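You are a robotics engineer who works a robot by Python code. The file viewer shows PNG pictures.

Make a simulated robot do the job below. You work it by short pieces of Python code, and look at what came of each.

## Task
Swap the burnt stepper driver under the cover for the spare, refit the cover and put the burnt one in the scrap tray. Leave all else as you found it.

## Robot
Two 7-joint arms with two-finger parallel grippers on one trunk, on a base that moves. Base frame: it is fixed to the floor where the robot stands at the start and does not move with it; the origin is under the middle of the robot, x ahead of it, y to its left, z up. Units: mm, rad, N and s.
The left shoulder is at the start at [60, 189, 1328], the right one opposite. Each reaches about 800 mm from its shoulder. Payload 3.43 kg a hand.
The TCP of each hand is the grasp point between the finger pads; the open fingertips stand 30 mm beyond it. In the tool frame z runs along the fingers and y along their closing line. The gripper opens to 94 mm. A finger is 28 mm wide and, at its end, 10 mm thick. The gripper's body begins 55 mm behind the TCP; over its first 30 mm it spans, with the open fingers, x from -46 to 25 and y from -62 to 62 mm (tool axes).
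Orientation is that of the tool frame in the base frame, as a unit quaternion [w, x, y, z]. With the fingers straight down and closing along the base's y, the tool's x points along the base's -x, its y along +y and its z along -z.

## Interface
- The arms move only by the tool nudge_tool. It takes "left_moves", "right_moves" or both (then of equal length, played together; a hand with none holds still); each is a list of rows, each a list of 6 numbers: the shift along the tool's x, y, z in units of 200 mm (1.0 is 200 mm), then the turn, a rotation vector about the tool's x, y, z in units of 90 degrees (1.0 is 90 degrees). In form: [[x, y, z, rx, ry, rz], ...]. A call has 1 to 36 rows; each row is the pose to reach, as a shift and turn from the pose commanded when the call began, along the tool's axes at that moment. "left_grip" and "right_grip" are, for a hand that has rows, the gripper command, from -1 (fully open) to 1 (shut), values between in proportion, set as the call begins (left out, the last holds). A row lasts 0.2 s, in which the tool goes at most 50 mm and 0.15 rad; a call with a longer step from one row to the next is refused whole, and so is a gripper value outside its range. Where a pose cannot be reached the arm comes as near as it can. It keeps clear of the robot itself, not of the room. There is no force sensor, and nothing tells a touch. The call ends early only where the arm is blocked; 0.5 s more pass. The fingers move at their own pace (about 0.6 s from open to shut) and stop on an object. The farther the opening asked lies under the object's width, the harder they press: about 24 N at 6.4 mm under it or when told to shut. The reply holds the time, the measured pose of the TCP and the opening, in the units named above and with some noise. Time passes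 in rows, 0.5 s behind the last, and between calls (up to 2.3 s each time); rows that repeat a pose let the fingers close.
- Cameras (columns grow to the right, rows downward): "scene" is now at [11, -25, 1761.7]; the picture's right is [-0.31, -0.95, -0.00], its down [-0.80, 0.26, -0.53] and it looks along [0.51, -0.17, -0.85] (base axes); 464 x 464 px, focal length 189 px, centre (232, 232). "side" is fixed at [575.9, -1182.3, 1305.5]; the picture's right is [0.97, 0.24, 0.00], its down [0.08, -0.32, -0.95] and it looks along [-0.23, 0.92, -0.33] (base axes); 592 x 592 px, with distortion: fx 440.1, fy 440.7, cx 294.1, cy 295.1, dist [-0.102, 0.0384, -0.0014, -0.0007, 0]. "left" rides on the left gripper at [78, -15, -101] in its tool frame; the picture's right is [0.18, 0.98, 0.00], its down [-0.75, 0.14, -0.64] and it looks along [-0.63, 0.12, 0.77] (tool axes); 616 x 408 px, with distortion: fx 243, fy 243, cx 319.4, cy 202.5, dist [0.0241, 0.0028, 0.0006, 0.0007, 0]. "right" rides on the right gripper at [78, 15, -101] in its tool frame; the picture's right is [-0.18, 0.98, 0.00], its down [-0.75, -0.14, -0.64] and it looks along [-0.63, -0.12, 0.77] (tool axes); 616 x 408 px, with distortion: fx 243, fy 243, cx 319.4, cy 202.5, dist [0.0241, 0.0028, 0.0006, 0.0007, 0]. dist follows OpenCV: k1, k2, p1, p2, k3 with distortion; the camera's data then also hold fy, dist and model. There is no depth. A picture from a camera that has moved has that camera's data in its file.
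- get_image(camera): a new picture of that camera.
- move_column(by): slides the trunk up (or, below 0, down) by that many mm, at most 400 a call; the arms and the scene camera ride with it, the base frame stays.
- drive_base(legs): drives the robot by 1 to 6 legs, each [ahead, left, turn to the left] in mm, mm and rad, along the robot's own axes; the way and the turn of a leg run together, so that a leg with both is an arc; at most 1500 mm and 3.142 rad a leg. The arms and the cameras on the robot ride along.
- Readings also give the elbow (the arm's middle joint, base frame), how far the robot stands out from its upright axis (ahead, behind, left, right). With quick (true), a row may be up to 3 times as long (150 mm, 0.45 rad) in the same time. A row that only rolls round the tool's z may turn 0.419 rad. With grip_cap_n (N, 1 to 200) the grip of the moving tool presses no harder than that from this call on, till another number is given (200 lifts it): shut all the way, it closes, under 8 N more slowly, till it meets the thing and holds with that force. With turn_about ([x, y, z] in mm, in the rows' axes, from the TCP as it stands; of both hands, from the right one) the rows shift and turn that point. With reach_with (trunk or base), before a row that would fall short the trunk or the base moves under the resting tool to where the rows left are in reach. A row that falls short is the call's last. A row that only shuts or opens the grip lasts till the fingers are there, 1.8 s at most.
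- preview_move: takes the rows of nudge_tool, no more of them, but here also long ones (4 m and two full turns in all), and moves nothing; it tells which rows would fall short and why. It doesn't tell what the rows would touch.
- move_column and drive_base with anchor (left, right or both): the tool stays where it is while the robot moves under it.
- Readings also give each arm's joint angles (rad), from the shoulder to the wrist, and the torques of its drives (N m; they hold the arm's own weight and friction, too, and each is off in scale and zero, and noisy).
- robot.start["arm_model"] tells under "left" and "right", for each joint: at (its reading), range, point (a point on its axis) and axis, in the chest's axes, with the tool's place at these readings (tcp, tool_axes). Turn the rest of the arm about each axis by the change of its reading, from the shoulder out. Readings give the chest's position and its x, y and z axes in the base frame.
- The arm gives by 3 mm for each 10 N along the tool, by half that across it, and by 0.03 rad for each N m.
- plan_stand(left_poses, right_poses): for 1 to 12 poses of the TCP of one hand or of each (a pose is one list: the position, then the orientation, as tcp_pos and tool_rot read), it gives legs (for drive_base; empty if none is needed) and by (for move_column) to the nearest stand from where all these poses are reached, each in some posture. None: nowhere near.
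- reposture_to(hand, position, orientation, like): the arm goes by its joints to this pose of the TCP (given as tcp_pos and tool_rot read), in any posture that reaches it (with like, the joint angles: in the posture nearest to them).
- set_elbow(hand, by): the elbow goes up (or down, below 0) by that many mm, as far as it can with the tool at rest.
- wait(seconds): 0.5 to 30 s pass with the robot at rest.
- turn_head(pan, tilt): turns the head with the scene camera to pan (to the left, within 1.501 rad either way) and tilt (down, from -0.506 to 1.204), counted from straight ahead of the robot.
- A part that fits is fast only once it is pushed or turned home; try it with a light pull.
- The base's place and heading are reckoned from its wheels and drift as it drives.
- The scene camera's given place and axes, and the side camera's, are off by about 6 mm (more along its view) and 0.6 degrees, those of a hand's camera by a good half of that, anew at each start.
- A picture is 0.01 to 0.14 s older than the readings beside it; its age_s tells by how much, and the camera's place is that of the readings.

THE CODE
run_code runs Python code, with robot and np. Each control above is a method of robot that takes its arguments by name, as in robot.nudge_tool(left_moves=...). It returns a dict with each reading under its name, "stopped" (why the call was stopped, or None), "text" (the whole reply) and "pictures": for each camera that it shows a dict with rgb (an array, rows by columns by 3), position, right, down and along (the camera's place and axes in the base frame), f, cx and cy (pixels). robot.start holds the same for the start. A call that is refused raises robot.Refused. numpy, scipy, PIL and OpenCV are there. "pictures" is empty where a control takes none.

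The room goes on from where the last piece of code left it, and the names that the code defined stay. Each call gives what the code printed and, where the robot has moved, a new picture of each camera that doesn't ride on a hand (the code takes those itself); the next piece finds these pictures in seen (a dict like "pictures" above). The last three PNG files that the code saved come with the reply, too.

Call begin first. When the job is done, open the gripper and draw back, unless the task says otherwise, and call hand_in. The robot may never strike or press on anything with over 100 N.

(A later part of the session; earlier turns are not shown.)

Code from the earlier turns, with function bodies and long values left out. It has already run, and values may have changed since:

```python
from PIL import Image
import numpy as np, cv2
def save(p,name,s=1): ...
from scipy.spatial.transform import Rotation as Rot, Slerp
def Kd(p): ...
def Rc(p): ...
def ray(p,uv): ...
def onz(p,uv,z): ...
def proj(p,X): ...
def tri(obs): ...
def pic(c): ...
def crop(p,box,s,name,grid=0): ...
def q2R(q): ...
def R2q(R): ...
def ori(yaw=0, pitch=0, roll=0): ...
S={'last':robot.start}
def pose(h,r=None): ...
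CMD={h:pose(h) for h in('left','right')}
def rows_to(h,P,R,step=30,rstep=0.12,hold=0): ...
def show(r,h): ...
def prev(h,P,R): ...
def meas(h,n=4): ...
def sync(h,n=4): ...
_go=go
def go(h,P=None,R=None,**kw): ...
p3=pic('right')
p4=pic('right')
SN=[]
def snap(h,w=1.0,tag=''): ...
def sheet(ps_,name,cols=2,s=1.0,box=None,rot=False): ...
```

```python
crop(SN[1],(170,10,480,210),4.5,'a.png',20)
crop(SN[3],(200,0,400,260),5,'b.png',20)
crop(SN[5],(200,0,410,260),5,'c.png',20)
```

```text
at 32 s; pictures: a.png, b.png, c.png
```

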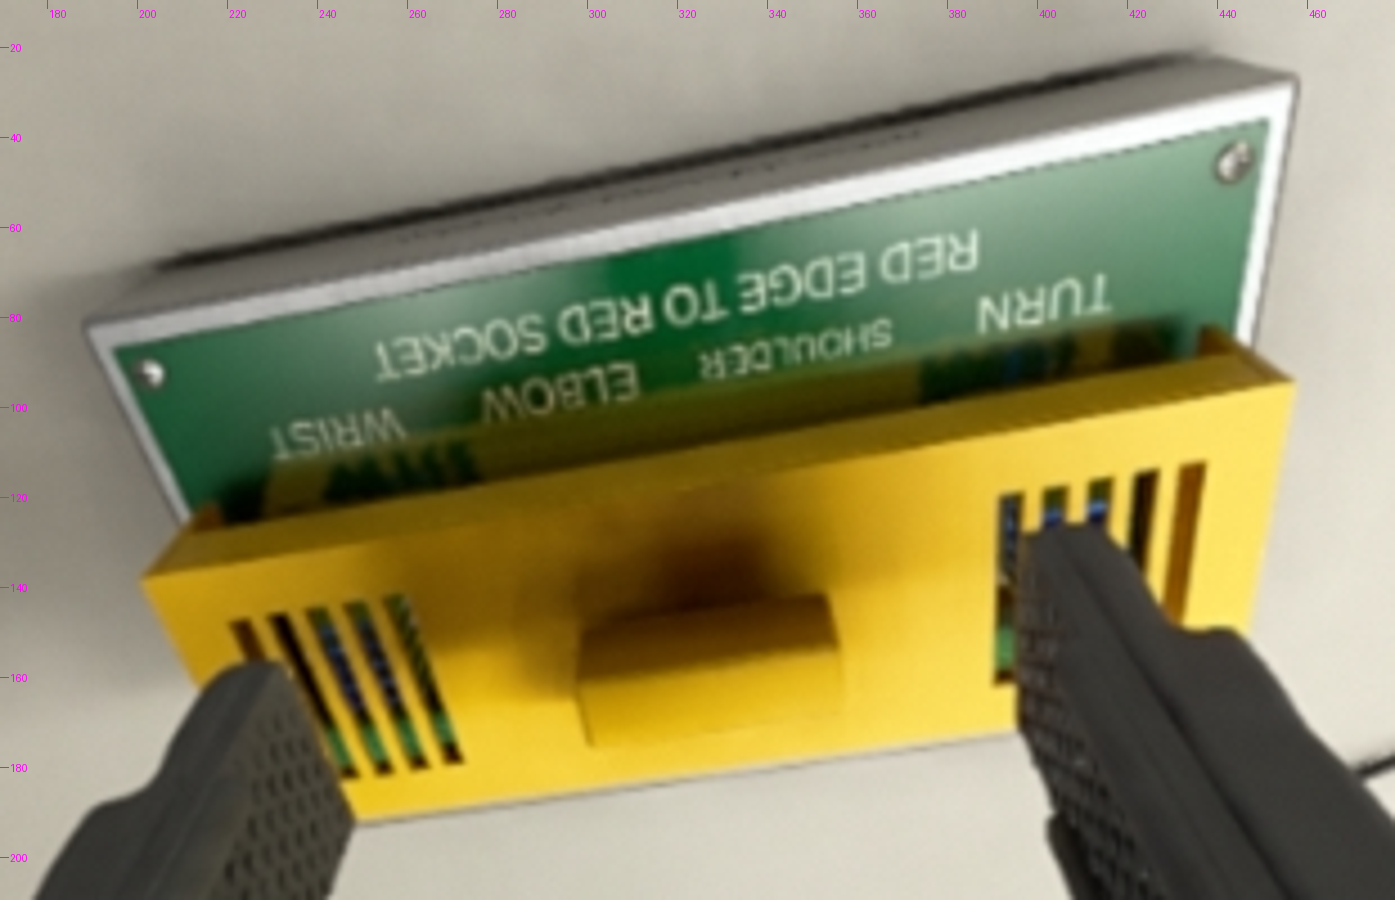

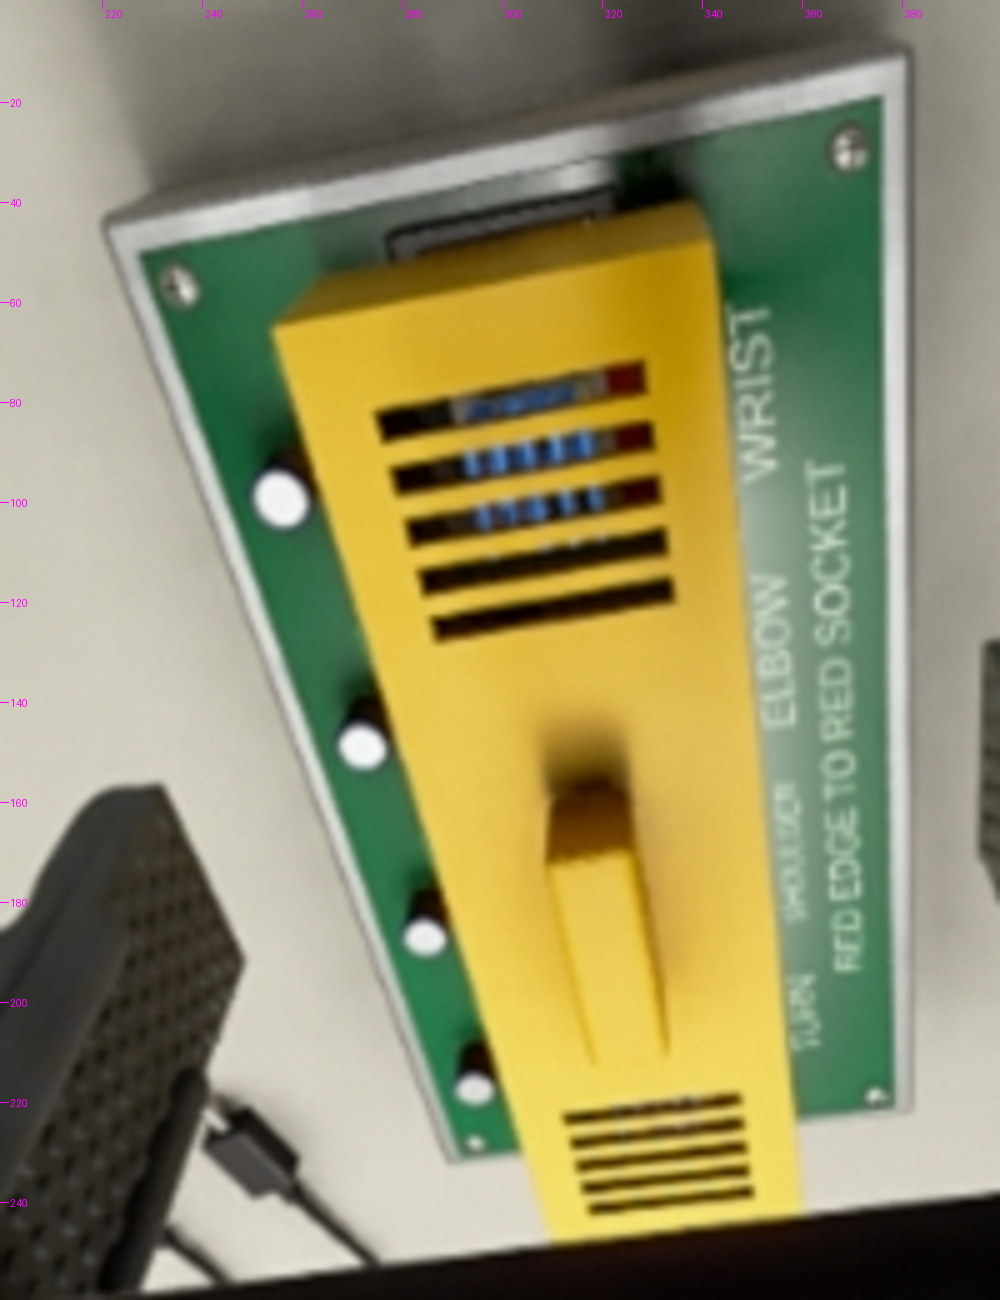

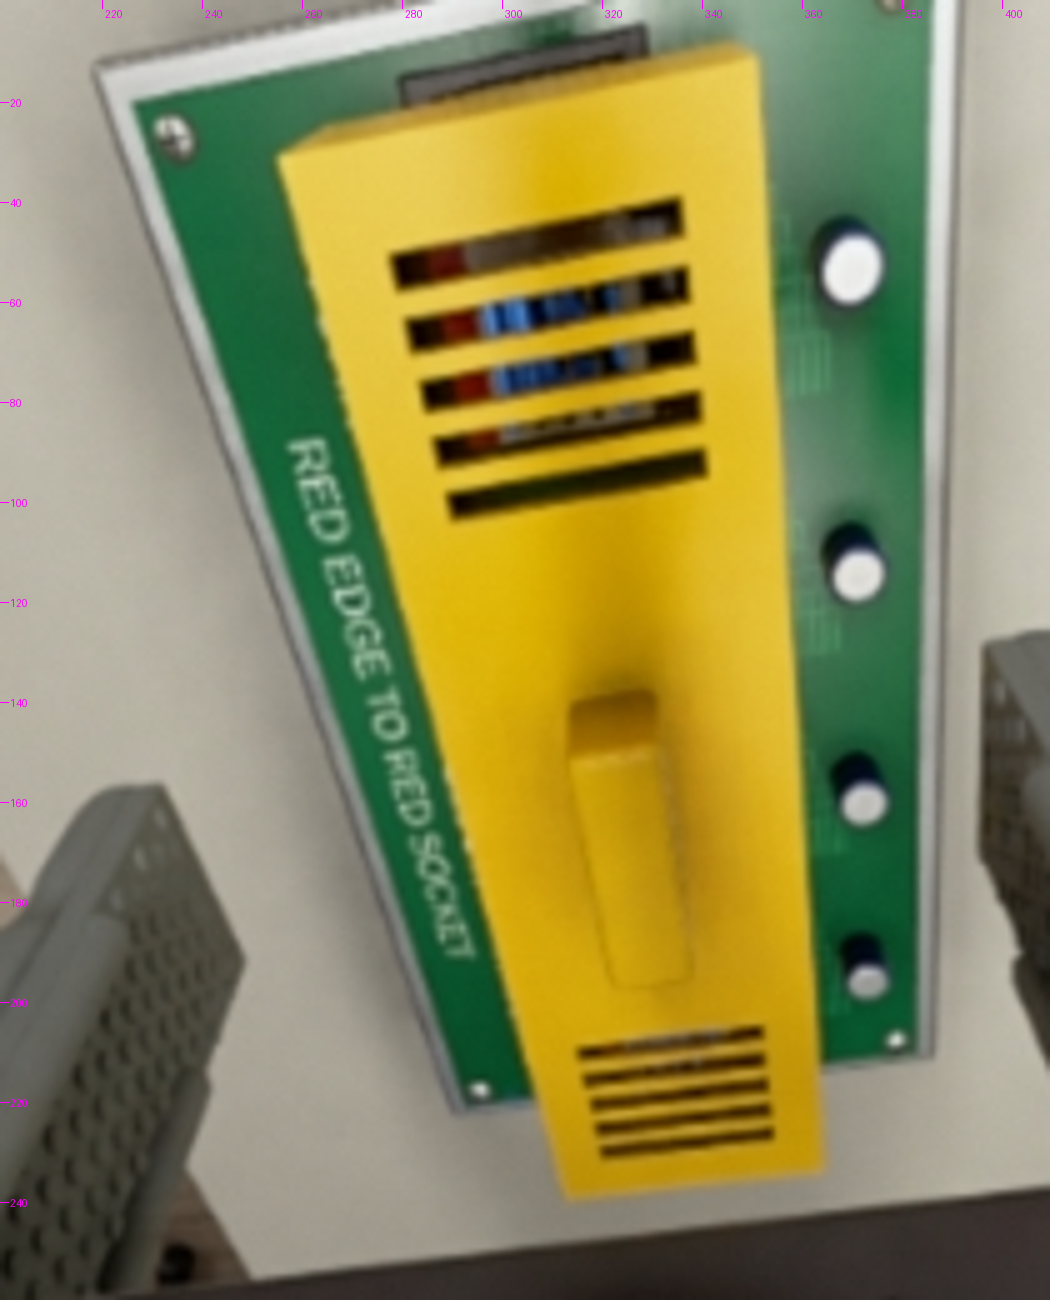

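```python
crop(SN[2],(200,0,470,240),5,'a.png',20)
crop(SN[4],(230,0,470,240),5,'b.png',20)
crop(SN[0],(200,100,500,270),5,'c.png',20)
```

```text
at 32 s; pictures: a.png, b.png, c.png
```

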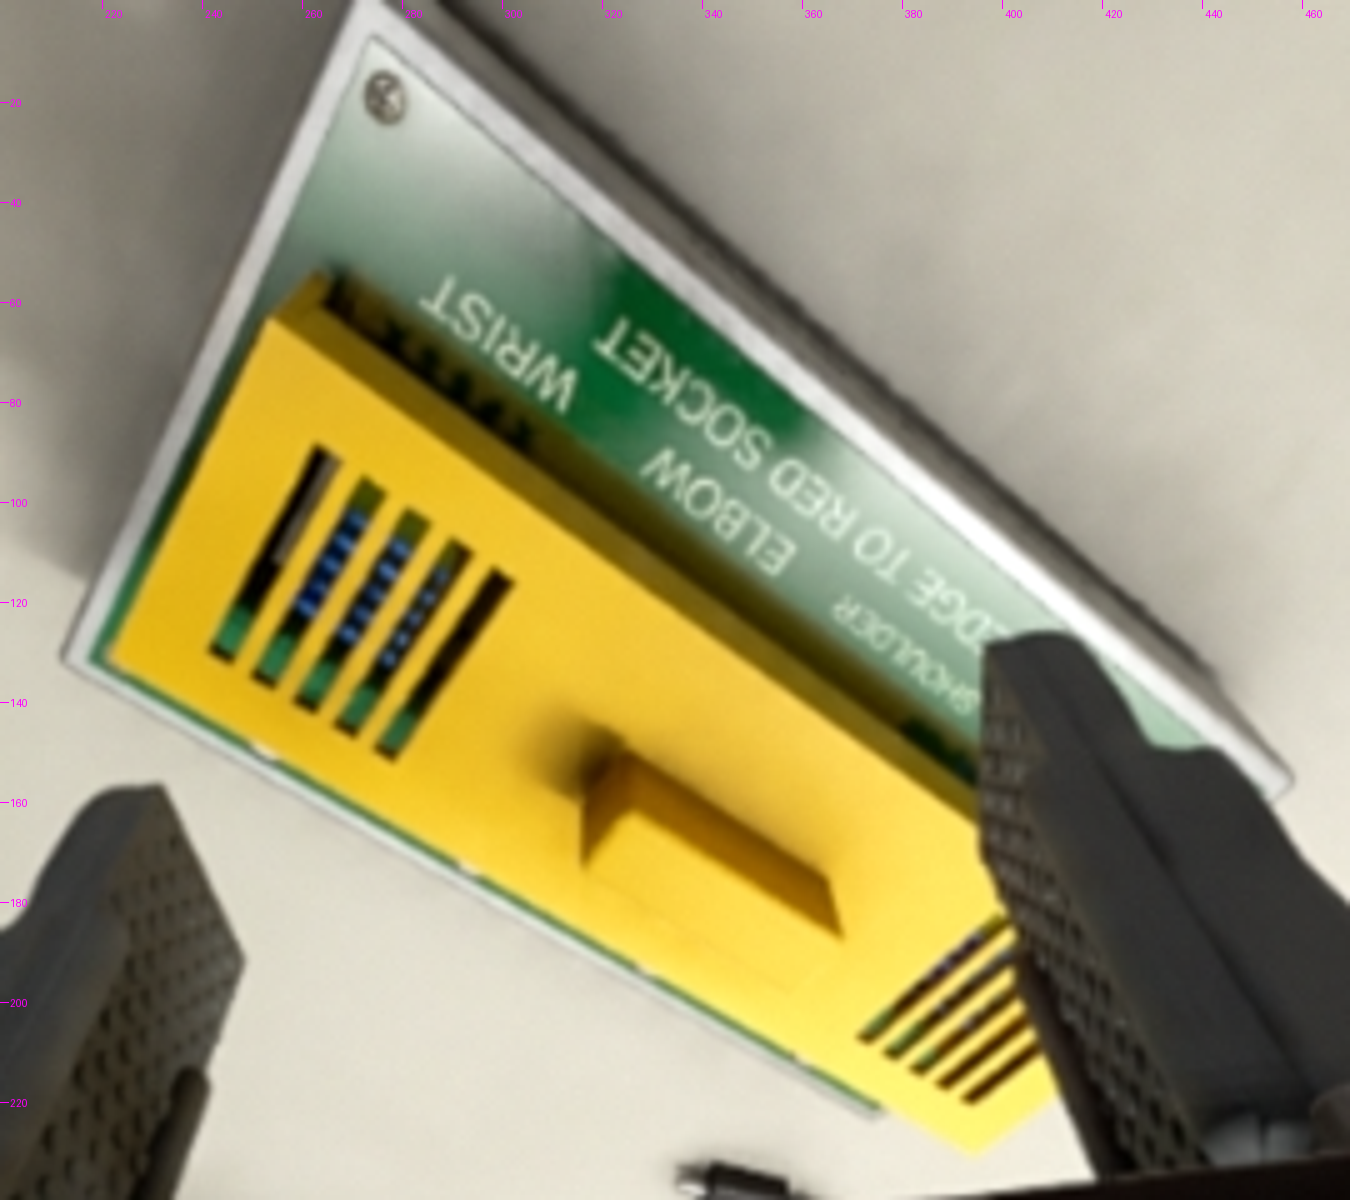

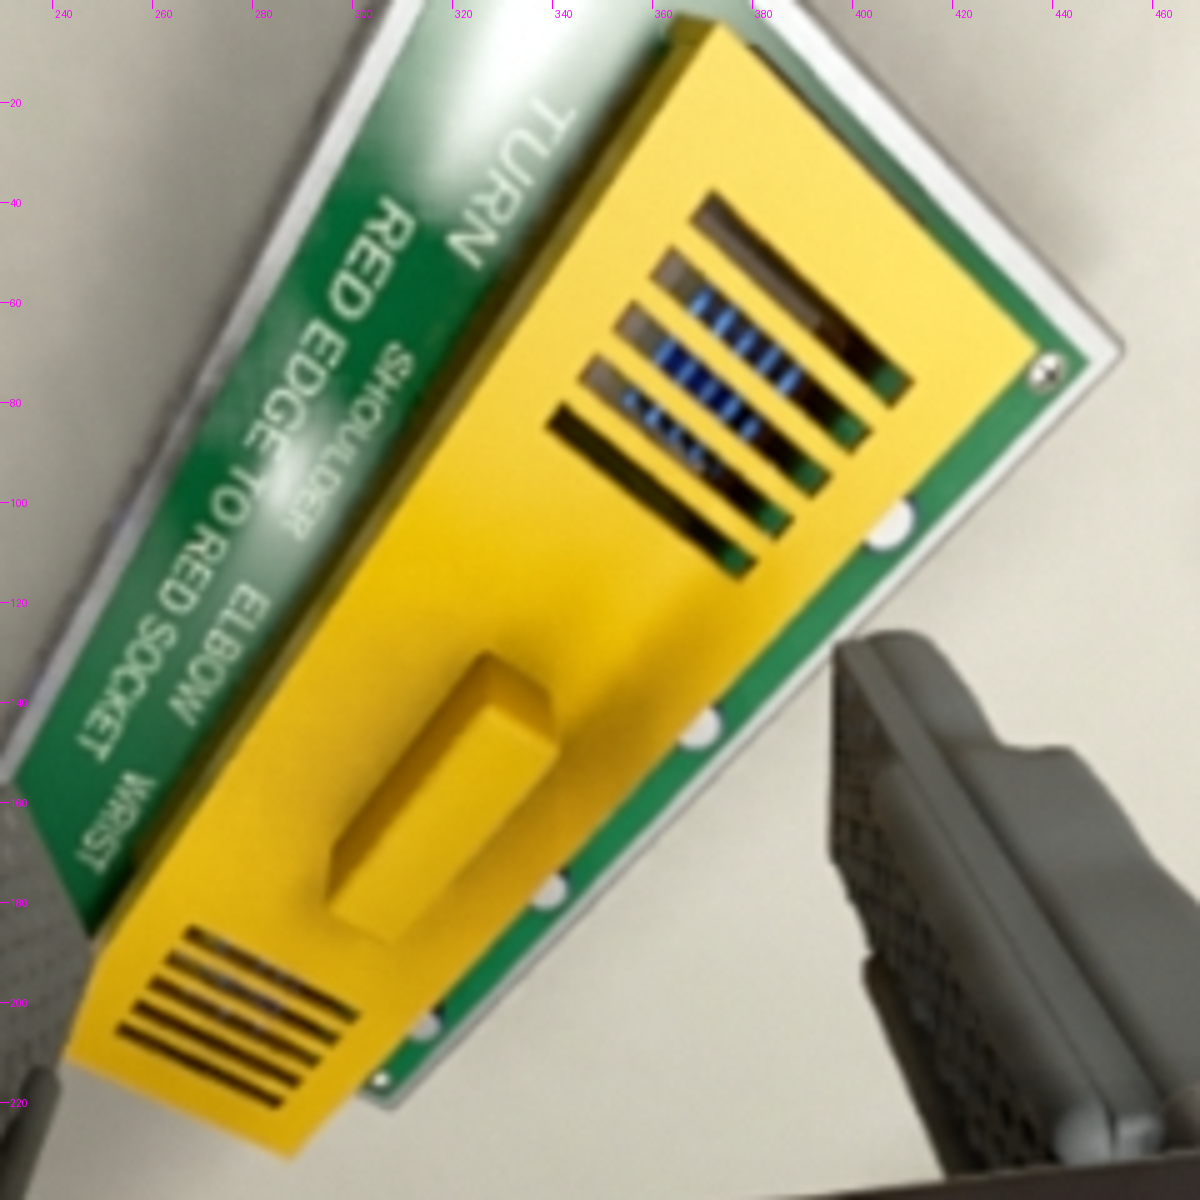

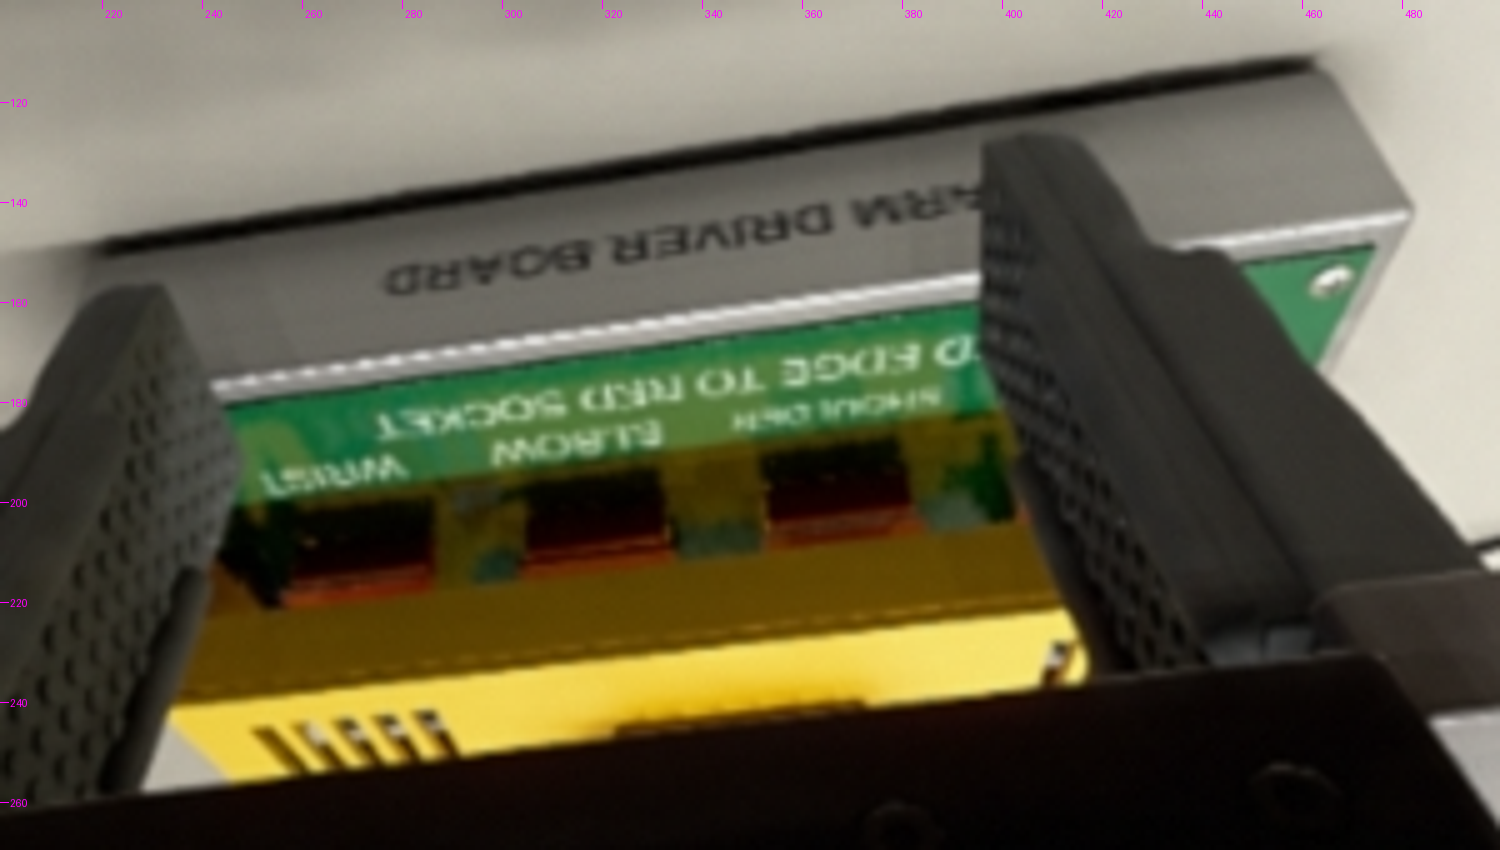

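```python
from scipy.optimize import least_squares
OBS={}
def add(i,o,s,d):
    for k,(X,Y) in d.items(): OBS.setdefault(k,{})[i]=np.array([o[0]+X/s-.5,o[1]+Y/s-.5])
add(1,(170,10),4.5,dict(pFW=(113,346),pFT=(1270,118),sFW=(148,373),sFT=(1233,161),cFW=(141,580),cFT=(1296,380),WoF=(229,622),WiF=(404,593),WiB=(465,762),ToF=(1208,460),TiF=(999,496),TiB=(994,686),kFW=(577,682),kFT=(841,646),kBW=(592,747)))
add(3,(200,0),5,dict(pFW=(884,95),pBW=(139,254),sFW=(848,151),sBW=(180,287),sFT=(877,1098),sBT=(475,1143),cFW=(714,239),cBW=(272,328),WoF=(644,360),WoB=(374,411),WiF=(676,601),WiB=(436,643),TiF=(741,1093),TiB=(562,1114),ToF=(755,1197),ToB=(590,1216),c1=(281,498),c2=(362,746),c3=(425,937),c4=(475,1087),kFW=(634,849),kBW=(547,864),kFT=(668,1056),kBT=(597,1066)))
add(5,(200,0),5,dict(pFT=(132,102),sFT=(175,138),sFW=(480,1090),sBW=(896,1041),cFT=(277,157),cBT=(758,56),cFW=(567,1199),cBW=(825,1170),ToF=(388,255),ToB=(682,196),TiF=(452,522),TiB=(708,475),WiF=(576,1049),WiB=(764,1025),WoF=(602,1160),WoB=(775,1139),c4=(852,269),c3=(858,575),c2=(864,803),c1=(868,981),kFT=(570,762),kBT=(658,750),kFW=(612,990),kBW=(692,980)))
add(2,(200,0),5,dict(pFW=(372,34),pBW=(88,657),sFW=(385,98),cFW=(272,316),cBW=(106,658),cBT=(975,1156),WoF=(317,442),WoB=(206,653),WiF=(516,580),WiB=(392,762),TiB=(856,1040),ToB=(972,1106),kFW=(634,812),kFT=(845,940),kBW=(582,868)))
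add(4,(230,0),5,dict(sBT=(1046,372),sBW=(381,1080),cFT=(722,22),cBT=(1038,347),cBW=(291,1161),cFW=(62,1056),ToF=(712,189),ToB=(915,382),TiF=(543,425),TiB=(738,582),WiF=(191,924),WiB=(361,1015),WoF=(113,1034),WoB=(279,1110),kFT=(487,702),kBT=(560,746),kFW=(327,905),kBW=(390,945)))
add(0,(200,100),5,dict(pFT=(1376,245),sFT=(1331,281)))
def corr(p,c,dp=None):
    q=dict(p); R=Rc(p); R2=R@Rot.from_rotvec(c[3:6]).as_matrix(); pos=p['position']+R@c[:3]
    if dp is not None:
        D=Rot.from_rotvec(dp[3:]).as_matrix(); pos=p['P']+D@(pos-p['P'])+dp[:3]; R2=D@R2
    q['position']=pos; q['right'],q['down'],q['along']=R2.T; return q
def BA(OBS,sp=0.2,sr=0.001,spx=0.35):
    names=[k for k in OBS if len(OBS[k])>1]; views=sorted({i for k in names for i in OBS[k]})
    X0=np.array([tri([(SN[i],uv) for i,uv in OBS[k].items()])[0] for k in names])
    byv={i:[(j,OBS[k][i]) for j,k in enumerate(names) if i in OBS[k]] for i in views}
    def f(x,ret=False):
        c=x[:6];dp=x[6:6+6*len(views)].reshape(-1,6);X=x[6+6*len(views):].reshape(-1,3);r=[]
        for a,i in enumerate(views):
            idx=[j for j,_ in byv[i]];uv=np.array([u for _,u in byv[i]])
            r.append(((proj(corr(SN[i],c,dp[a]),X[idx])-uv)/spx).ravel())
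        if ret: return r
        return np.r_[np.concatenate(r),c[:3]/3,c[3:]/0.006,(dp[:,:3]/sp).ravel(),(dp[:,3:]/sr).ravel()]
    x0=np.r_[np.zeros(6+6*len(views)),X0.ravel()]
    s=least_squares(f,x0,loss='soft_l1',x_scale='jac')
    cov=np.linalg.inv(s.jac.T@s.jac)
    print('c',s.x[:3],np.degrees(s.x[3:6]),'sd',np.sqrt(np.diag(cov))[:3],np.degrees(np.sqrt(np.diag(cov))[3:6]))
    dp=s.x[6:6+6*len(views)].reshape(-1,6)
    for i,r,d in zip(views,f(s.x,True),dp): print(i,'rms',round(float(np.sqrt((r**2).mean())*spx),2),d[:3],np.degrees(d[3:]))
    return s.x[:6],dict(zip(names,s.x[6+6*len(views):].reshape(-1,3)))
CR,PT=BA(OBS)
for k,v in PT.items(): print(k,v)
```

```text
c [ 1.18  2.11 -2.52] [-0.41  0.32 -0.05] sd [0.78 2.14 3.49] [0.12 0.24 0.27]
0 rms 0.13 [-0.03  0.06 -0.01] [0.   0.   0.01]
1 rms 0.24 [ 0.26 -0.79  0.16] [-0.04 -0.04 -0.  ]
2 rms 0.3 [-0.36  0.16 -0.18] [0.02 0.03 0.02]
3 rms 0.19 [0.25 0.   0.11] [ 0.   -0.02 -0.01]
4 rms 0.8 [-0.8   0.9  -0.01] [ 0.05  0.03 -0.01]
5 rms 0.21 [ 0.09 -0.47 -0.07] [-0.03 -0.01 -0.01]
pFW [ 478.64 -508.87  898.96]
pFT [ 506.66 -308.75  899.29]
sFW [ 484.33 -504.57  900.3 ]
sFT [ 510.77 -314.35  900.6 ]
cFW [ 506.81 -506.17  939.32]
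cFT [ 532.89 -319.15  939.59]
WoF [ 518.21 -496.19  939.63]
WiF [ 522.6  -464.44  939.51]
WiB [ 558.63 -469.5   939.61]
ToF [ 541.18 -331.91  939.54]
TiF [ 536.69 -363.85  939.51]
TiB [ 572.72 -368.82  939.53]
kFW [ 538.   -436.83  958.63]
kFT [ 544.29 -394.6   958.4 ]
kBW [ 550.9  -438.92  958.78]
pBW [ 588.33 -524.13  898.96]
sBW [ 584.38 -518.53  900.27]
sBT [ 611.44 -328.35  899.82]
cBW [ 562.5  -514.12  939.42]
WoB [ 554.38 -501.25  939.44]
ToB [ 577.29 -336.88  939.39]
c1 [ 580.53 -488.77  911.37]
c2 [ 586.85 -444.65  911.3 ]
c3 [ 592.91 -400.48  911.34]
c4 [ 599.15 -356.42  910.72]
kBT [ 556.9  -396.15  958.35]
cBT [ 588.66 -326.8   939.39]
at 32 s; pictures: none, as the robot has not moved
```

```python
for k in PT:
    if 4 in OBS[k]: print(k,proj(corr(SN[4],CR),PT[k])[0]-OBS[k][4])
for a,b in [('pFW','pFT'),('cFW','cFT'),('cBW','cBT'),('c1','c4'),('pFW','pBW'),('cFW','cBW')]:
    d=PT[b]-PT[a]; print(a,b,np.linalg.norm(d),np.degrees(np.arctan2(d[1],d[0])))
for p in SN: 
    print(p['R'].inv().apply(p['position']-p['P']), p['q'])
```

```text
cFW [-4.72 -2.95]
cFT [-0.54 -3.29]
WoF [-0.43 -1.15]
WiF [-0.45 -1.26]
WiB [-0.18 -1.42]
ToF [-0.05 -2.84]
TiF [-0.1  -1.77]
TiB [ 0.2  -1.82]
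kFW [-0.99 -1.04]
kFT [-0.29 -1.42]
kBW [-0.   -1.02]
sBW [-0.24 -0.72]
sBT [ 0.04 -1.85]
cBW [-0.54 -1.01]
WoB [-0.64 -0.94]
ToB [ 0.11 -2.29]
kBT [-0.47 -0.9 ]
cBT [ 0.16 -1.99]
pFW pFT 202.07035976067877 82.0300943547021
cFW cFT 188.8274781727583 82.06049289976029
cBW cBT 189.1385425087654 82.0487753776368
c1 c4 133.65552346962474 81.99260439536556
pFW pBW 110.74270501433317 -7.919283341151843
cFW cBW 56.25656806411562 -8.119187545387485
[  78.44   13.73 -101.05] [0.574, 0.883, 0.693, 1.246, 0.96, 0.131, -1.396]
[  77.65   14.63 -101.71] [0.456, 1.332, -0.162, 1.251, 0.0, 0.716, -0.328]
[  78.98   13.69 -101.64] [0.506, 1.372, -0.161, 1.15, 0.0, 0.77, -1.168]
[  79.3    14.52 -100.72] [0.513, 1.429, -0.168, 1.023, 0.002, 0.852, -1.958]
[  75.76   13.21 -101.09] [0.412, 1.276, -0.049, 1.189, -0.005, 0.717, 0.501]
[  78.03   14.47 -100.7 ] [0.384, 1.292, -0.044, 1.143, -0.007, 0.745, 1.311]
at 32 s; pictures: none, as the robot has not moved
```

```python
for i in range(6):
    r=robot.wait(seconds=0.5 if i<4 else 3); P,R=pose('right',r); g=robot.get_image(camera='right'); p=g['pictures']['right']
    print(r['time'],P,r['right_tool_rot'],p['position'],R.inv().apply(p['position']-P),r['right_joint angles'],r['chest position'])
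print(g['text'],g['taken'])
```

```text
32.4 [ 548.6 -388.7 1011.8] [0.002, 0.748, 0.664, -0.001] [ 572.  -312.6 1112.2] [  77.92   14.38 -100.7 ] [0.384, 1.292, -0.044, 1.143, -0.007, 0.745, 1.311] [2.7, -1.3, 1330.6]
32.9 [ 548.6 -388.7 1011.8] [0.002, 0.748, 0.664, -0.001] [ 572.  -312.6 1112.2] [  77.92   14.38 -100.7 ] [0.384, 1.292, -0.044, 1.143, -0.007, 0.745, 1.311] [2.7, -1.3, 1330.6]
33.4 [ 548.6 -388.7 1011.8] [0.002, 0.748, 0.664, -0.001] [ 572.  -312.5 1112.2] [  78.02   14.37 -100.7 ] [0.384, 1.292, -0.044, 1.143, -0.007, 0.745, 1.311] [2.7, -1.3, 1330.6]
34.0 [ 548.6 -388.7 1011.8] [0.002, 0.748, 0.664, -0.001] [ 572.  -312.6 1112.2] [  77.92   14.38 -100.7 ] [0.384, 1.292, -0.044, 1.143, -0.007, 0.745, 1.311] [2.7, -1.3, 1330.6]
37.0 [ 548.6 -388.8 1011.8] [0.002, 0.748, 0.664, -0.001] [ 572.  -312.6 1112.2] [  78.02   14.37 -100.7 ] [0.384, 1.292, -0.044, 1.143, -0.007, 0.745, 1.311] [2.7, -1.3, 1330.6]
40.0 [ 548.6 -388.7 1011.8] [0.002, 0.748, 0.664, -0.001] [ 572.  -312.5 1112.2] [  78.02   14.37 -100.7 ] [0.384, 1.292, -0.044, 1.143, -0.007, 0.745, 1.311] [2.7, -1.3, 1330.6]
taken
at 40 s; pictures: scene, side
```

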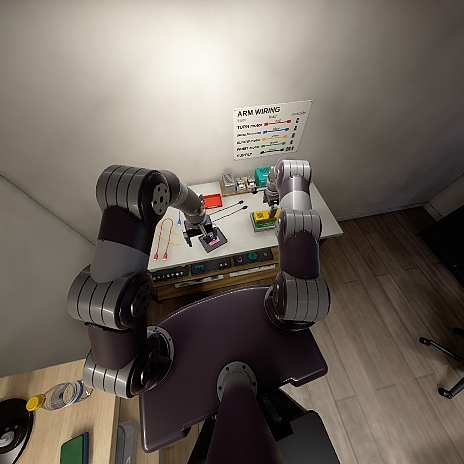

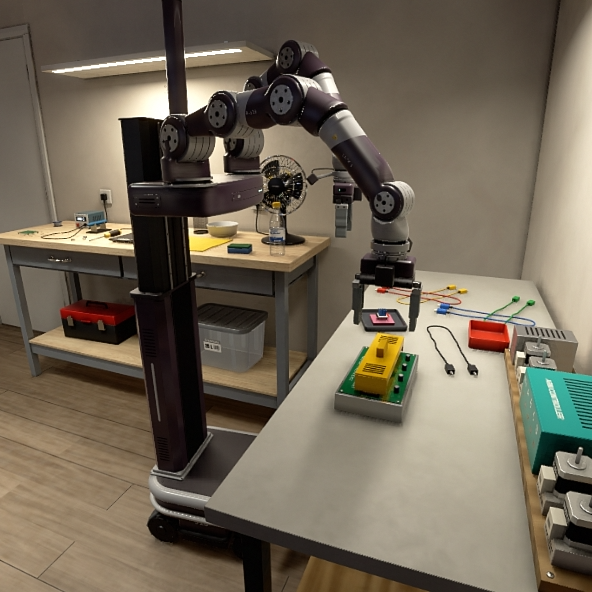

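```python
OBS['cFW'].pop(4)
CR,PT=BA(OBS,sp=0.8,sr=0.002)
for k,v in PT.items(): print(k,v)
for p in SN: 
    print(p['position']-p['P']-p['R'].apply([78,14.5,-101]), np.degrees((p['R'].inv()*Rot.from_matrix(Rc(p))).as_rotvec()))
```

```text
c [ 1.36  0.57 -0.17] [-0.4   0.23  0.06] sd [0.92 1.87 2.67] [0.15 0.25 0.28]
0 rms 0.12 [-0.09  0.29 -0.02] [0.   0.   0.01]
1 rms 0.24 [ 0.37 -0.85  0.23] [-0.05 -0.07 -0.01]
2 rms 0.27 [-0.3   0.23 -0.35] [0.03 0.03 0.04]
3 rms 0.18 [0.29 0.06 0.23] [-0.01 -0.01 -0.02]
4 rms 0.25 [-0.63  0.76  0.09] [0.08 0.04 0.01]
5 rms 0.2 [ 0.28 -0.69 -0.2 ] [-0.06  0.   -0.02]
pFW [ 478.77 -508.46  897.05]
pFT [ 507.21 -309.18  897.3 ]
sFW [ 484.45 -504.18  898.39]
sFT [ 511.3  -314.77  898.6 ]
cFW [ 506.74 -505.79  937.13]
cFT [ 533.28 -319.6   937.49]
WoF [ 518.22 -495.92  937.5 ]
WiF [ 522.67 -464.31  937.38]
WiB [ 558.56 -469.44  937.45]
ToF [ 541.53 -332.33  937.44]
TiF [ 536.98 -364.13  937.4 ]
TiB [ 572.86 -369.17  937.44]
kFW [ 538.09 -436.84  956.46]
kFT [ 544.46 -394.78  956.21]
kBW [ 550.93 -438.94  956.57]
pBW [ 588.23 -523.94  896.43]
sBW [ 584.12 -518.37  898.22]
sBT [ 611.56 -328.87  897.76]
cBW [ 562.32 -513.89  937.23]
WoB [ 554.24 -501.03  937.27]
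ToB [ 577.47 -337.36  937.23]
c1 [ 580.35 -488.69  909.32]
c2 [ 586.74 -444.74  909.27]
c3 [ 592.88 -400.76  909.34]
c4 [ 599.2  -356.9   908.75]
kBT [ 557.02 -396.36  956.2 ]
cBT [ 588.82 -327.35  937.22]
[-0.52 -0.71 -0.06] [-29.01 -34.94  96.07]
[0.36 0.08 0.71] [-28.94 -34.84  96.12]
[-0.28 -1.24  0.65] [-29.04 -34.94  96.03]
[-0.18 -1.29 -0.28] [-29.05 -35.02  96.07]
[ 0.36 -2.56  0.11] [-28.75 -34.91  96.03]
[-0.03  0.03 -0.3 ] [-28.92 -34.96  96.09]
at 40 s; pictures: none, as the robot has not moved
```

```python
g94=SN[5]
go('right',grip=0.0,hold=3); g47=snap('right')
go('right',grip=-0.0+0.6,hold=3); g19=snap('right')
go('right',grip=1,hold=3); g0=snap('right')
crop(g94,(190,110,470,290),5,'a.png',20)
crop(g47,(230,110,450,290),5,'b.png',20)
crop(g0,(270,110,400,270),7,'c.png',20)
```

```text
t=41.5 right P=[ 548.9 -388.9 1011.6] errP=[-1.1  1.1  1.6] errR=[-0.16, 0.01, 0.19] gap=46.6 stop=None
snap 6 right [ 548.9 -388.9 1011.6] err [-1.1  1.1  1.6] [-0.16  0.01  0.19] gap 46.6
t=43.8 right P=[ 548.3 -389.1 1011.7] errP=[-1.7  0.9  1.7] errR=[-0.27, -0.39, 0.03] gap=18.5 stop=None
snap 7 right [ 548.4 -389.1 1011.7] err [-1.6  0.9  1.7] [-0.27 -0.39  0.03] gap 18.5
t=46.0 right P=[ 547.7 -388.  1011.4] errP=[-2.3  2.   1.4] errR=[-0.34, -0.3, 0.11] gap=0.2 stop=None
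snap 8 right [ 547.7 -388.1 1011.5] err [-2.3  1.9  1.5] [-0.34 -0.3   0.11] gap 0.2
at 47 s; pictures: scene, side, a.png, b.png, c.png
```

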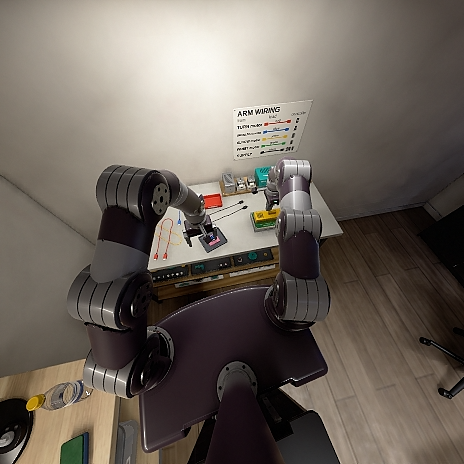

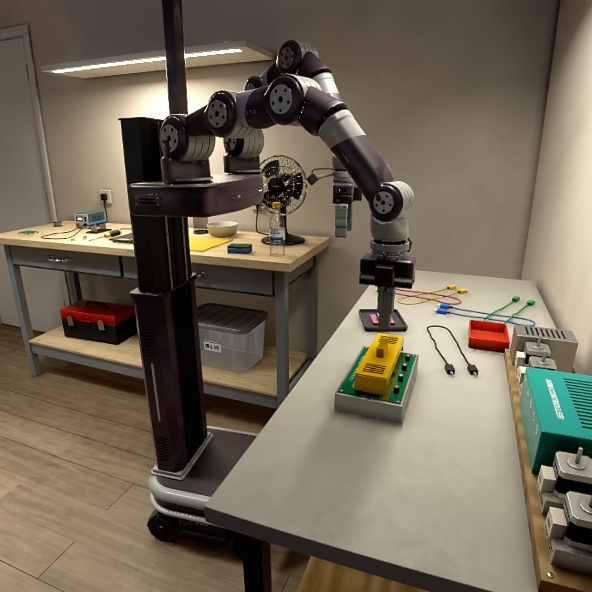

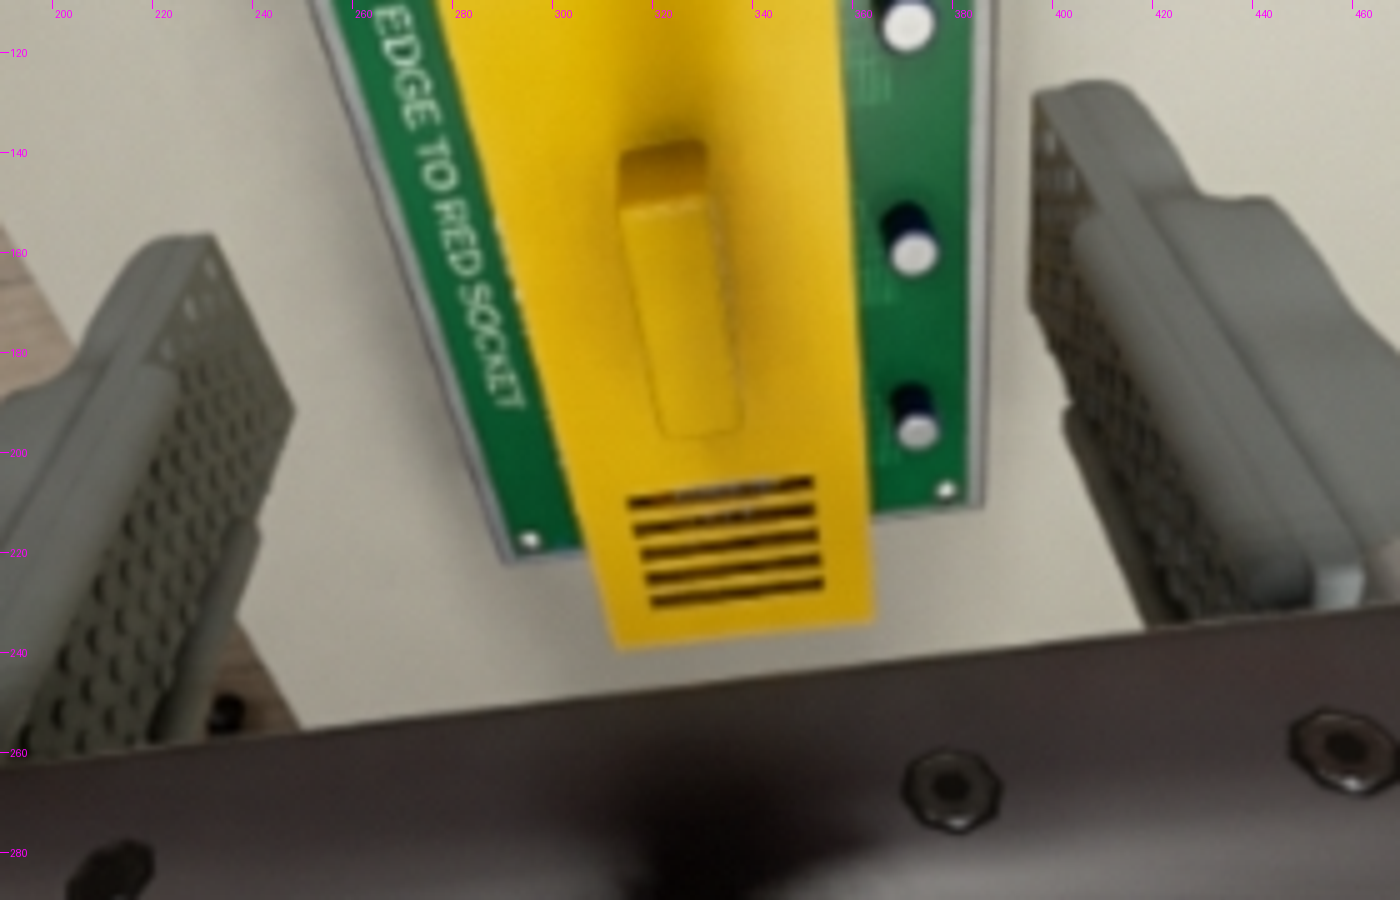

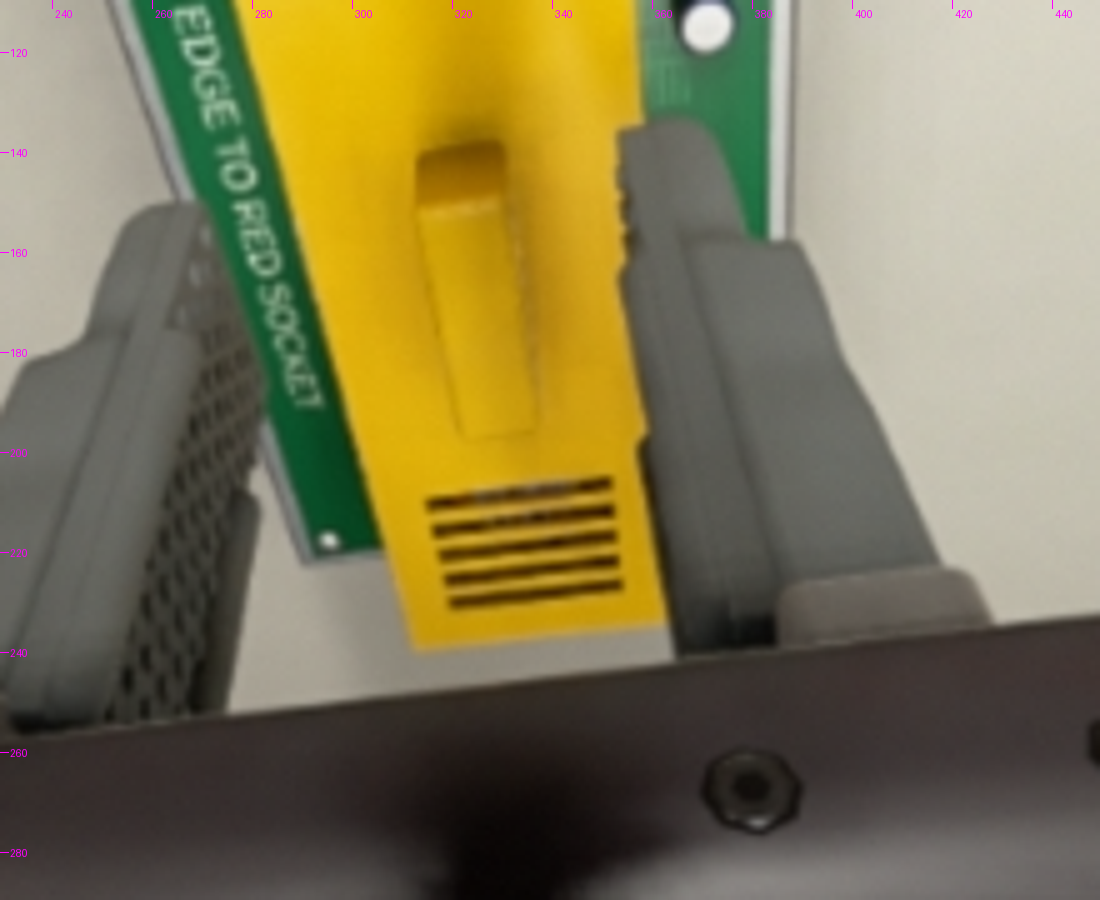

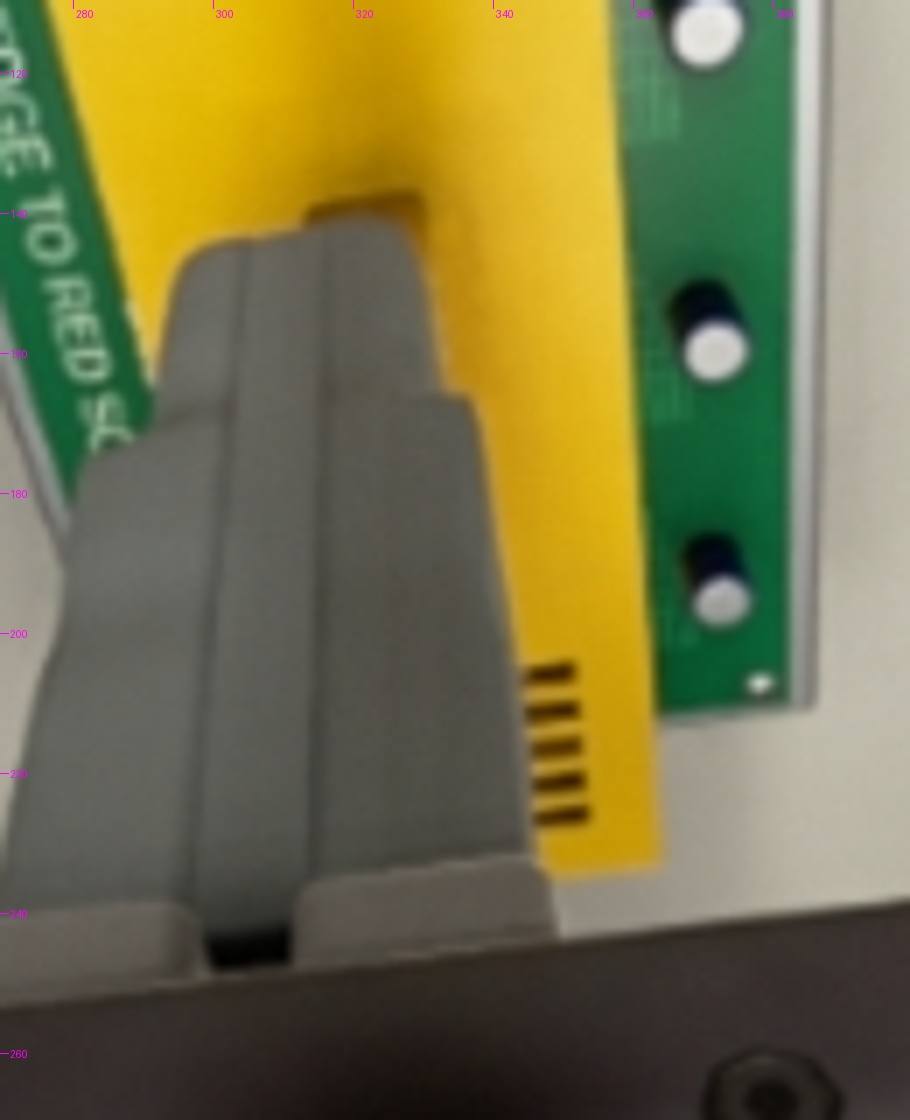

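```python
rs=[p for p in SN if p['h']=='right']
mp=np.mean([p['R'].inv().apply(p['position']-p['P']) for p in rs],0)
mR=Rot.from_quat([(p['R'].inv()*Rot.from_matrix(Rc(p))).as_quat() for p in rs]).mean()
print(mp,mR.as_matrix().T.round(4).tolist())
def mountcam(p,pos,R):
    q={k:p[k] for k in('f','fy','cx','cy','dist','rgb')}; q['position']=np.array(pos,float); q['right'],q['down'],q['along']=R.as_matrix().T; return q
nom=mountcam(g94,[78,15,-101],mR)
def ony(p,uv,y):
    o,v=ray(p,uv); return o+v*(y-o[1])/v[1]
def px(o,s,X,Y): return np.array([o[0]+X/s-.5,o[1]+Y/s-.5])
for nm,cam in(('nom',nom),('cal',corr(nom,CR))):
    print(nm,cam['position'])
    print(ony(cam,px((190,110),5,213,234),-47),ony(cam,px((190,110),5,296,411),-47),ony(cam,px((190,110),5,1033,94),47),ony(cam,px((190,110),5,1029,305),47))
    print(ony(cam,px((230,110),5,205,201),-23.3),ony(cam,px((230,110),5,617,130),23.3))
for p in SN[5:9]: print(p['position'],p['along'].round(4).tolist(),p['P'])
```

```text
[  78.04   14.24 -101.05] [[-0.1841, 0.9829, 0.0008], [-0.7536, -0.1407, -0.6421], [-0.631, -0.1188, 0.7666]]
nom [  78.   15. -101.]
[ 19.08 -47.    22.95] [ -6.72 -47.    22.79] [14.75 47.   31.37] [-13.7   47.    31.45]
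[ 20.32 -23.3   20.37] [10.3  23.3  41.28]
cal [  77.42   16.28 -101.5 ]
[ 15.83 -47.    25.51] [-10.74 -47.    25.24] [16.6 47.  23.4] [-10.22  47.    23.08]
[ 16.18 -23.3   24.84] [22.27 23.3  12.21]
[ 572.  -312.5 1112.2] [-0.1927, -0.6156, -0.7643] [ 548.5 -388.7 1011.8]
[ 572.5 -312.9 1112.1] [-0.1937, -0.6145, -0.7649] [ 548.9 -388.9 1011.6]
[ 571.4 -312.1 1112.1] [-0.1884, -0.6165, -0.7645] [ 548.4 -389.1 1011.7]
[ 571.6 -312.5 1112.4] [-0.1893, -0.6157, -0.7649] [ 547.7 -388.1 1011.5]
at 47 s; pictures: none, as the robot has not moved
```

```python
FING=[(px((190,110),5,213,234),1,-47),(px((190,110),5,296,411),-1,-47),(px((190,110),5,1033,94),1,47),(px((190,110),5,1029,305),-1,47),(px((230,110),5,205,201),1,-23.3),(px((230,110),5,617,130),1,23.3)]
nom=mountcam(g94,[78,14.6,-101],mR)
def BA(OBS,sp=0.7,sr=0.002,spx=0.35,verbose=True):
    names=[k for k in OBS if len(OBS[k])>1]; views=sorted({i for k in names for i in OBS[k]})
    X0=np.array([tri([(SN[i],uv) for i,uv in OBS[k].items()])[0] for k in names])
    byv={i:[(j,OBS[k][i]) for j,k in enumerate(names) if i in OBS[k]] for i in views}
    n=9+6*len(views)
    def f(x,ret=False):
        c=x[:6];w,z,e=x[6:9];dp=x[9:n].reshape(-1,6);X=x[n:].reshape(-1,3);r=[]
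        for a,i in enumerate(views):
            idx=[j for j,_ in byv[i]];uv=np.array([u for _,u in byv[i]])
            r.append(((proj(corr(SN[i],c,dp[a]),X[idx])-uv)/spx).ravel())
        F=np.array([[s*w,y+np.sign(y)*e,z] for _,s,y in FING]); r.append(((proj(corr(nom,c),F)-np.array([u for u,_,_ in FING]))/0.5).ravel())
        if ret: return r
        return np.r_[np.concatenate(r),c[:3]/3,c[3:]/0.006,(w-13.7)/.5,(z-29.6)/.4,e/.5,(dp[:,:3]/sp).ravel(),(dp[:,3:]/sr).ravel()]
    x0=np.r_[np.zeros(6),13.7,29.6,0,np.zeros(6*len(views)),X0.ravel()]
    s=least_squares(f,x0,loss='soft_l1',x_scale='jac')
    cov=np.linalg.inv(s.jac.T@s.jac)
    print('c',s.x[:3],np.degrees(s.x[3:6]),'sd',np.sqrt(np.diag(cov))[:3],np.degrees(np.sqrt(np.diag(cov))[3:6]),'wze',s.x[6:9])
    dp=s.x[9:n].reshape(-1,6); rr=f(s.x,True)
    for i,r,d in zip(views,rr,dp):
        SN[i]['dp']=d
        if verbose: print(i,'rms',round(float(np.sqrt((r**2).mean())*spx),2),d[:3],np.degrees(d[3:]))
    print('fing',rr[-1]*.5)
    return s.x[:6],dict(zip(names,s.x[n:].reshape(-1,3)))
CR,PT=BA(OBS)
print(corr(nom,CR)['position'])
for k in ['pFW','pFT','pBW','cFW','cFT','cBW','cBT','kFW','kFT','kBW','kBT']: print(k,PT[k])
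print(np.mean([PT[k] for k in ['cFW','cFT','cBW','cBT']],0),np.mean([PT[k] for k in ['kFW','kFT','kBW','kBT']],0))
```

```text
c [ 1.72 -0.18  3.03] [-0.37  0.32 -0.08] sd [0.41 0.53 1.34] [0.15 0.15 0.14] wze [13.72 29.58  0.69]
0 rms 0.12 [0.12 0.09 0.15] [ 0.01 -0.01 -0.  ]
1 rms 0.24 [ 0.06 -1.03  0.16] [-0.05 -0.06 -0.01]
2 rms 0.27 [-0.12  0.02 -0.37] [0.03 0.03 0.03]
3 rms 0.18 [0.97 0.01 0.21] [-0.01 -0.02 -0.03]
4 rms 0.24 [-1.17  0.95  0.03] [0.08 0.05 0.02]
5 rms 0.2 [-0.02 -0.12 -0.22] [-0.06 -0.   -0.02]
fing [ 0.01 -0.11  0.34  0.45  0.15 -0.09 -0.12 -0.41  0.08  0.04 -0.02  0.23]
[ 75.9   15.96 -98.56]
pFW [ 479.9  -507.47  896.42]
pFT [ 507.46 -310.27  896.51]
pBW [ 588.23 -522.48  895.8 ]
cFW [ 507.57 -504.73  936.04]
cFT [ 533.3  -320.53  936.37]
cBW [ 562.57 -512.59  936.12]
cBT [ 588.27 -328.04  936.07]
kFW [ 538.39 -436.44  955.18]
kFT [ 544.56 -394.84  954.93]
kBW [ 551.09 -438.49  955.29]
kBT [ 556.99 -396.37  954.91]
[ 547.93 -416.47  936.15] [ 547.76 -416.54  955.08]
at 47 s; pictures: none, as the robot has not moved
```

```python
from PIL import ImageDraw
B0=np.array([547.9,-416.5,0]); BY=-7.97; RB=Rot.from_euler('z',BY,degrees=True)
def b2w(v): return B0+RB.apply(v)
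def w2b(v): return RB.inv().apply(np.array(v)-B0)
for k in PT: print(k,w2b(PT[k]),end='; ')
def adj(h,dP,dR=(0,0,0)):
    CMD[h]=(CMD[h][0]+np.array(dP),Rot.from_rotvec(dR,degrees=True)*CMD[h][1])
adj('right',(-1.3,1.4,1.3),(-0.25,-0.2,0.08))
def G(gap): return 1-2*gap/94
def cal(p): return corr(p,CR)
def overlay(p,cam,lines,box,s,name,pts=(),grid=20):
    crop(p,box,s,name,grid); im=Image.open(name); d=ImageDraw.Draw(im)
    T=lambda uv:[((u-box[0]+.5)*s,(v-box[1]+.5)*s) for u,v in uv]
    for L,col in lines:
        L=np.array(L,float); Q=np.concatenate([np.linspace(a,b,8) for a,b in zip(L[:-1],L[1:])]); d.line(T(proj(cam,Q)),fill=col,width=1)
    for X in pts:
        (u,v),=T(proj(cam,X)); d.line([(u-5,v),(u+5,v)],fill=(255,0,255)); d.line([(u,v-5),(u,v+5)],fill=(255,0,255))
    im.save(name)
def rect(cx,cy,hx,hy,z): return np.array([[cx-hx,cy-hy,z],[cx+hx,cy-hy,z],[cx+hx,cy+hy,z],[cx-hx,cy+hy,z],[cx-hx,cy-hy,z]],float)
go('right',b2w([0,0,995]),ori(BY-90),grip=G(40),hold=2); p=snap('right')
overlay(p,cal(p),[],(190,0,470,280),4,'a.png',pts=list(PT.values()))
```

```text
pFW [-54.73 -99.52 896.42]; pFT [-54.78  99.6  896.51]; sFW [-49.77 -94.53 897.72]; sFT [-50.    94.71 897.8 ]; cFW [-27.7  -92.97 936.04]; cFT [-27.77  93.02 936.37]; WoF [-17.85 -81.7  936.41]; WiF [-17.91 -50.12 936.3 ]; WiB [ 17.94 -50.12 936.35]; ToF [-17.91  81.71 936.31]; TiF [-17.92  49.93 936.3 ]; TiB [ 17.91  50.03 936.32]; kFW [ -6.66 -21.06 955.18]; kFT [ -6.31  20.98 954.93]; kBW [  6.2  -21.34 955.29]; pBW [ 54.63 -99.37 895.8 ]; sBW [ 49.83 -94.48 897.49]; sBT [ 50.17  94.91 897.03]; cBW [ 27.85 -93.13 936.12]; WoB [ 18.14 -81.66 936.16]; ToB [ 17.99  81.81 936.11]; c1 [ 41.98 -65.94 908.5 ]; c2 [ 42.08 -22.01 908.48]; c3 [ 41.95  21.9  908.54]; c4 [ 42.    65.72 907.94]; kBT [  6.21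  21.19 954.91]; cBT [ 27.71  93.21 936.07]; t=48.1 right P=[ 547.6 -416.1  996.3] errP=[-0.3  0.4  1.3] errR=[0.0, 0.0, -0.06] gap=40.2 stop=None
snap 9 right [ 547.7 -416.2  996.2] err [-0.2  0.3  1.2] [ 0.    0.   -0.06] gap 40.2
at 49 s; pictures: scene, side, a.png
```

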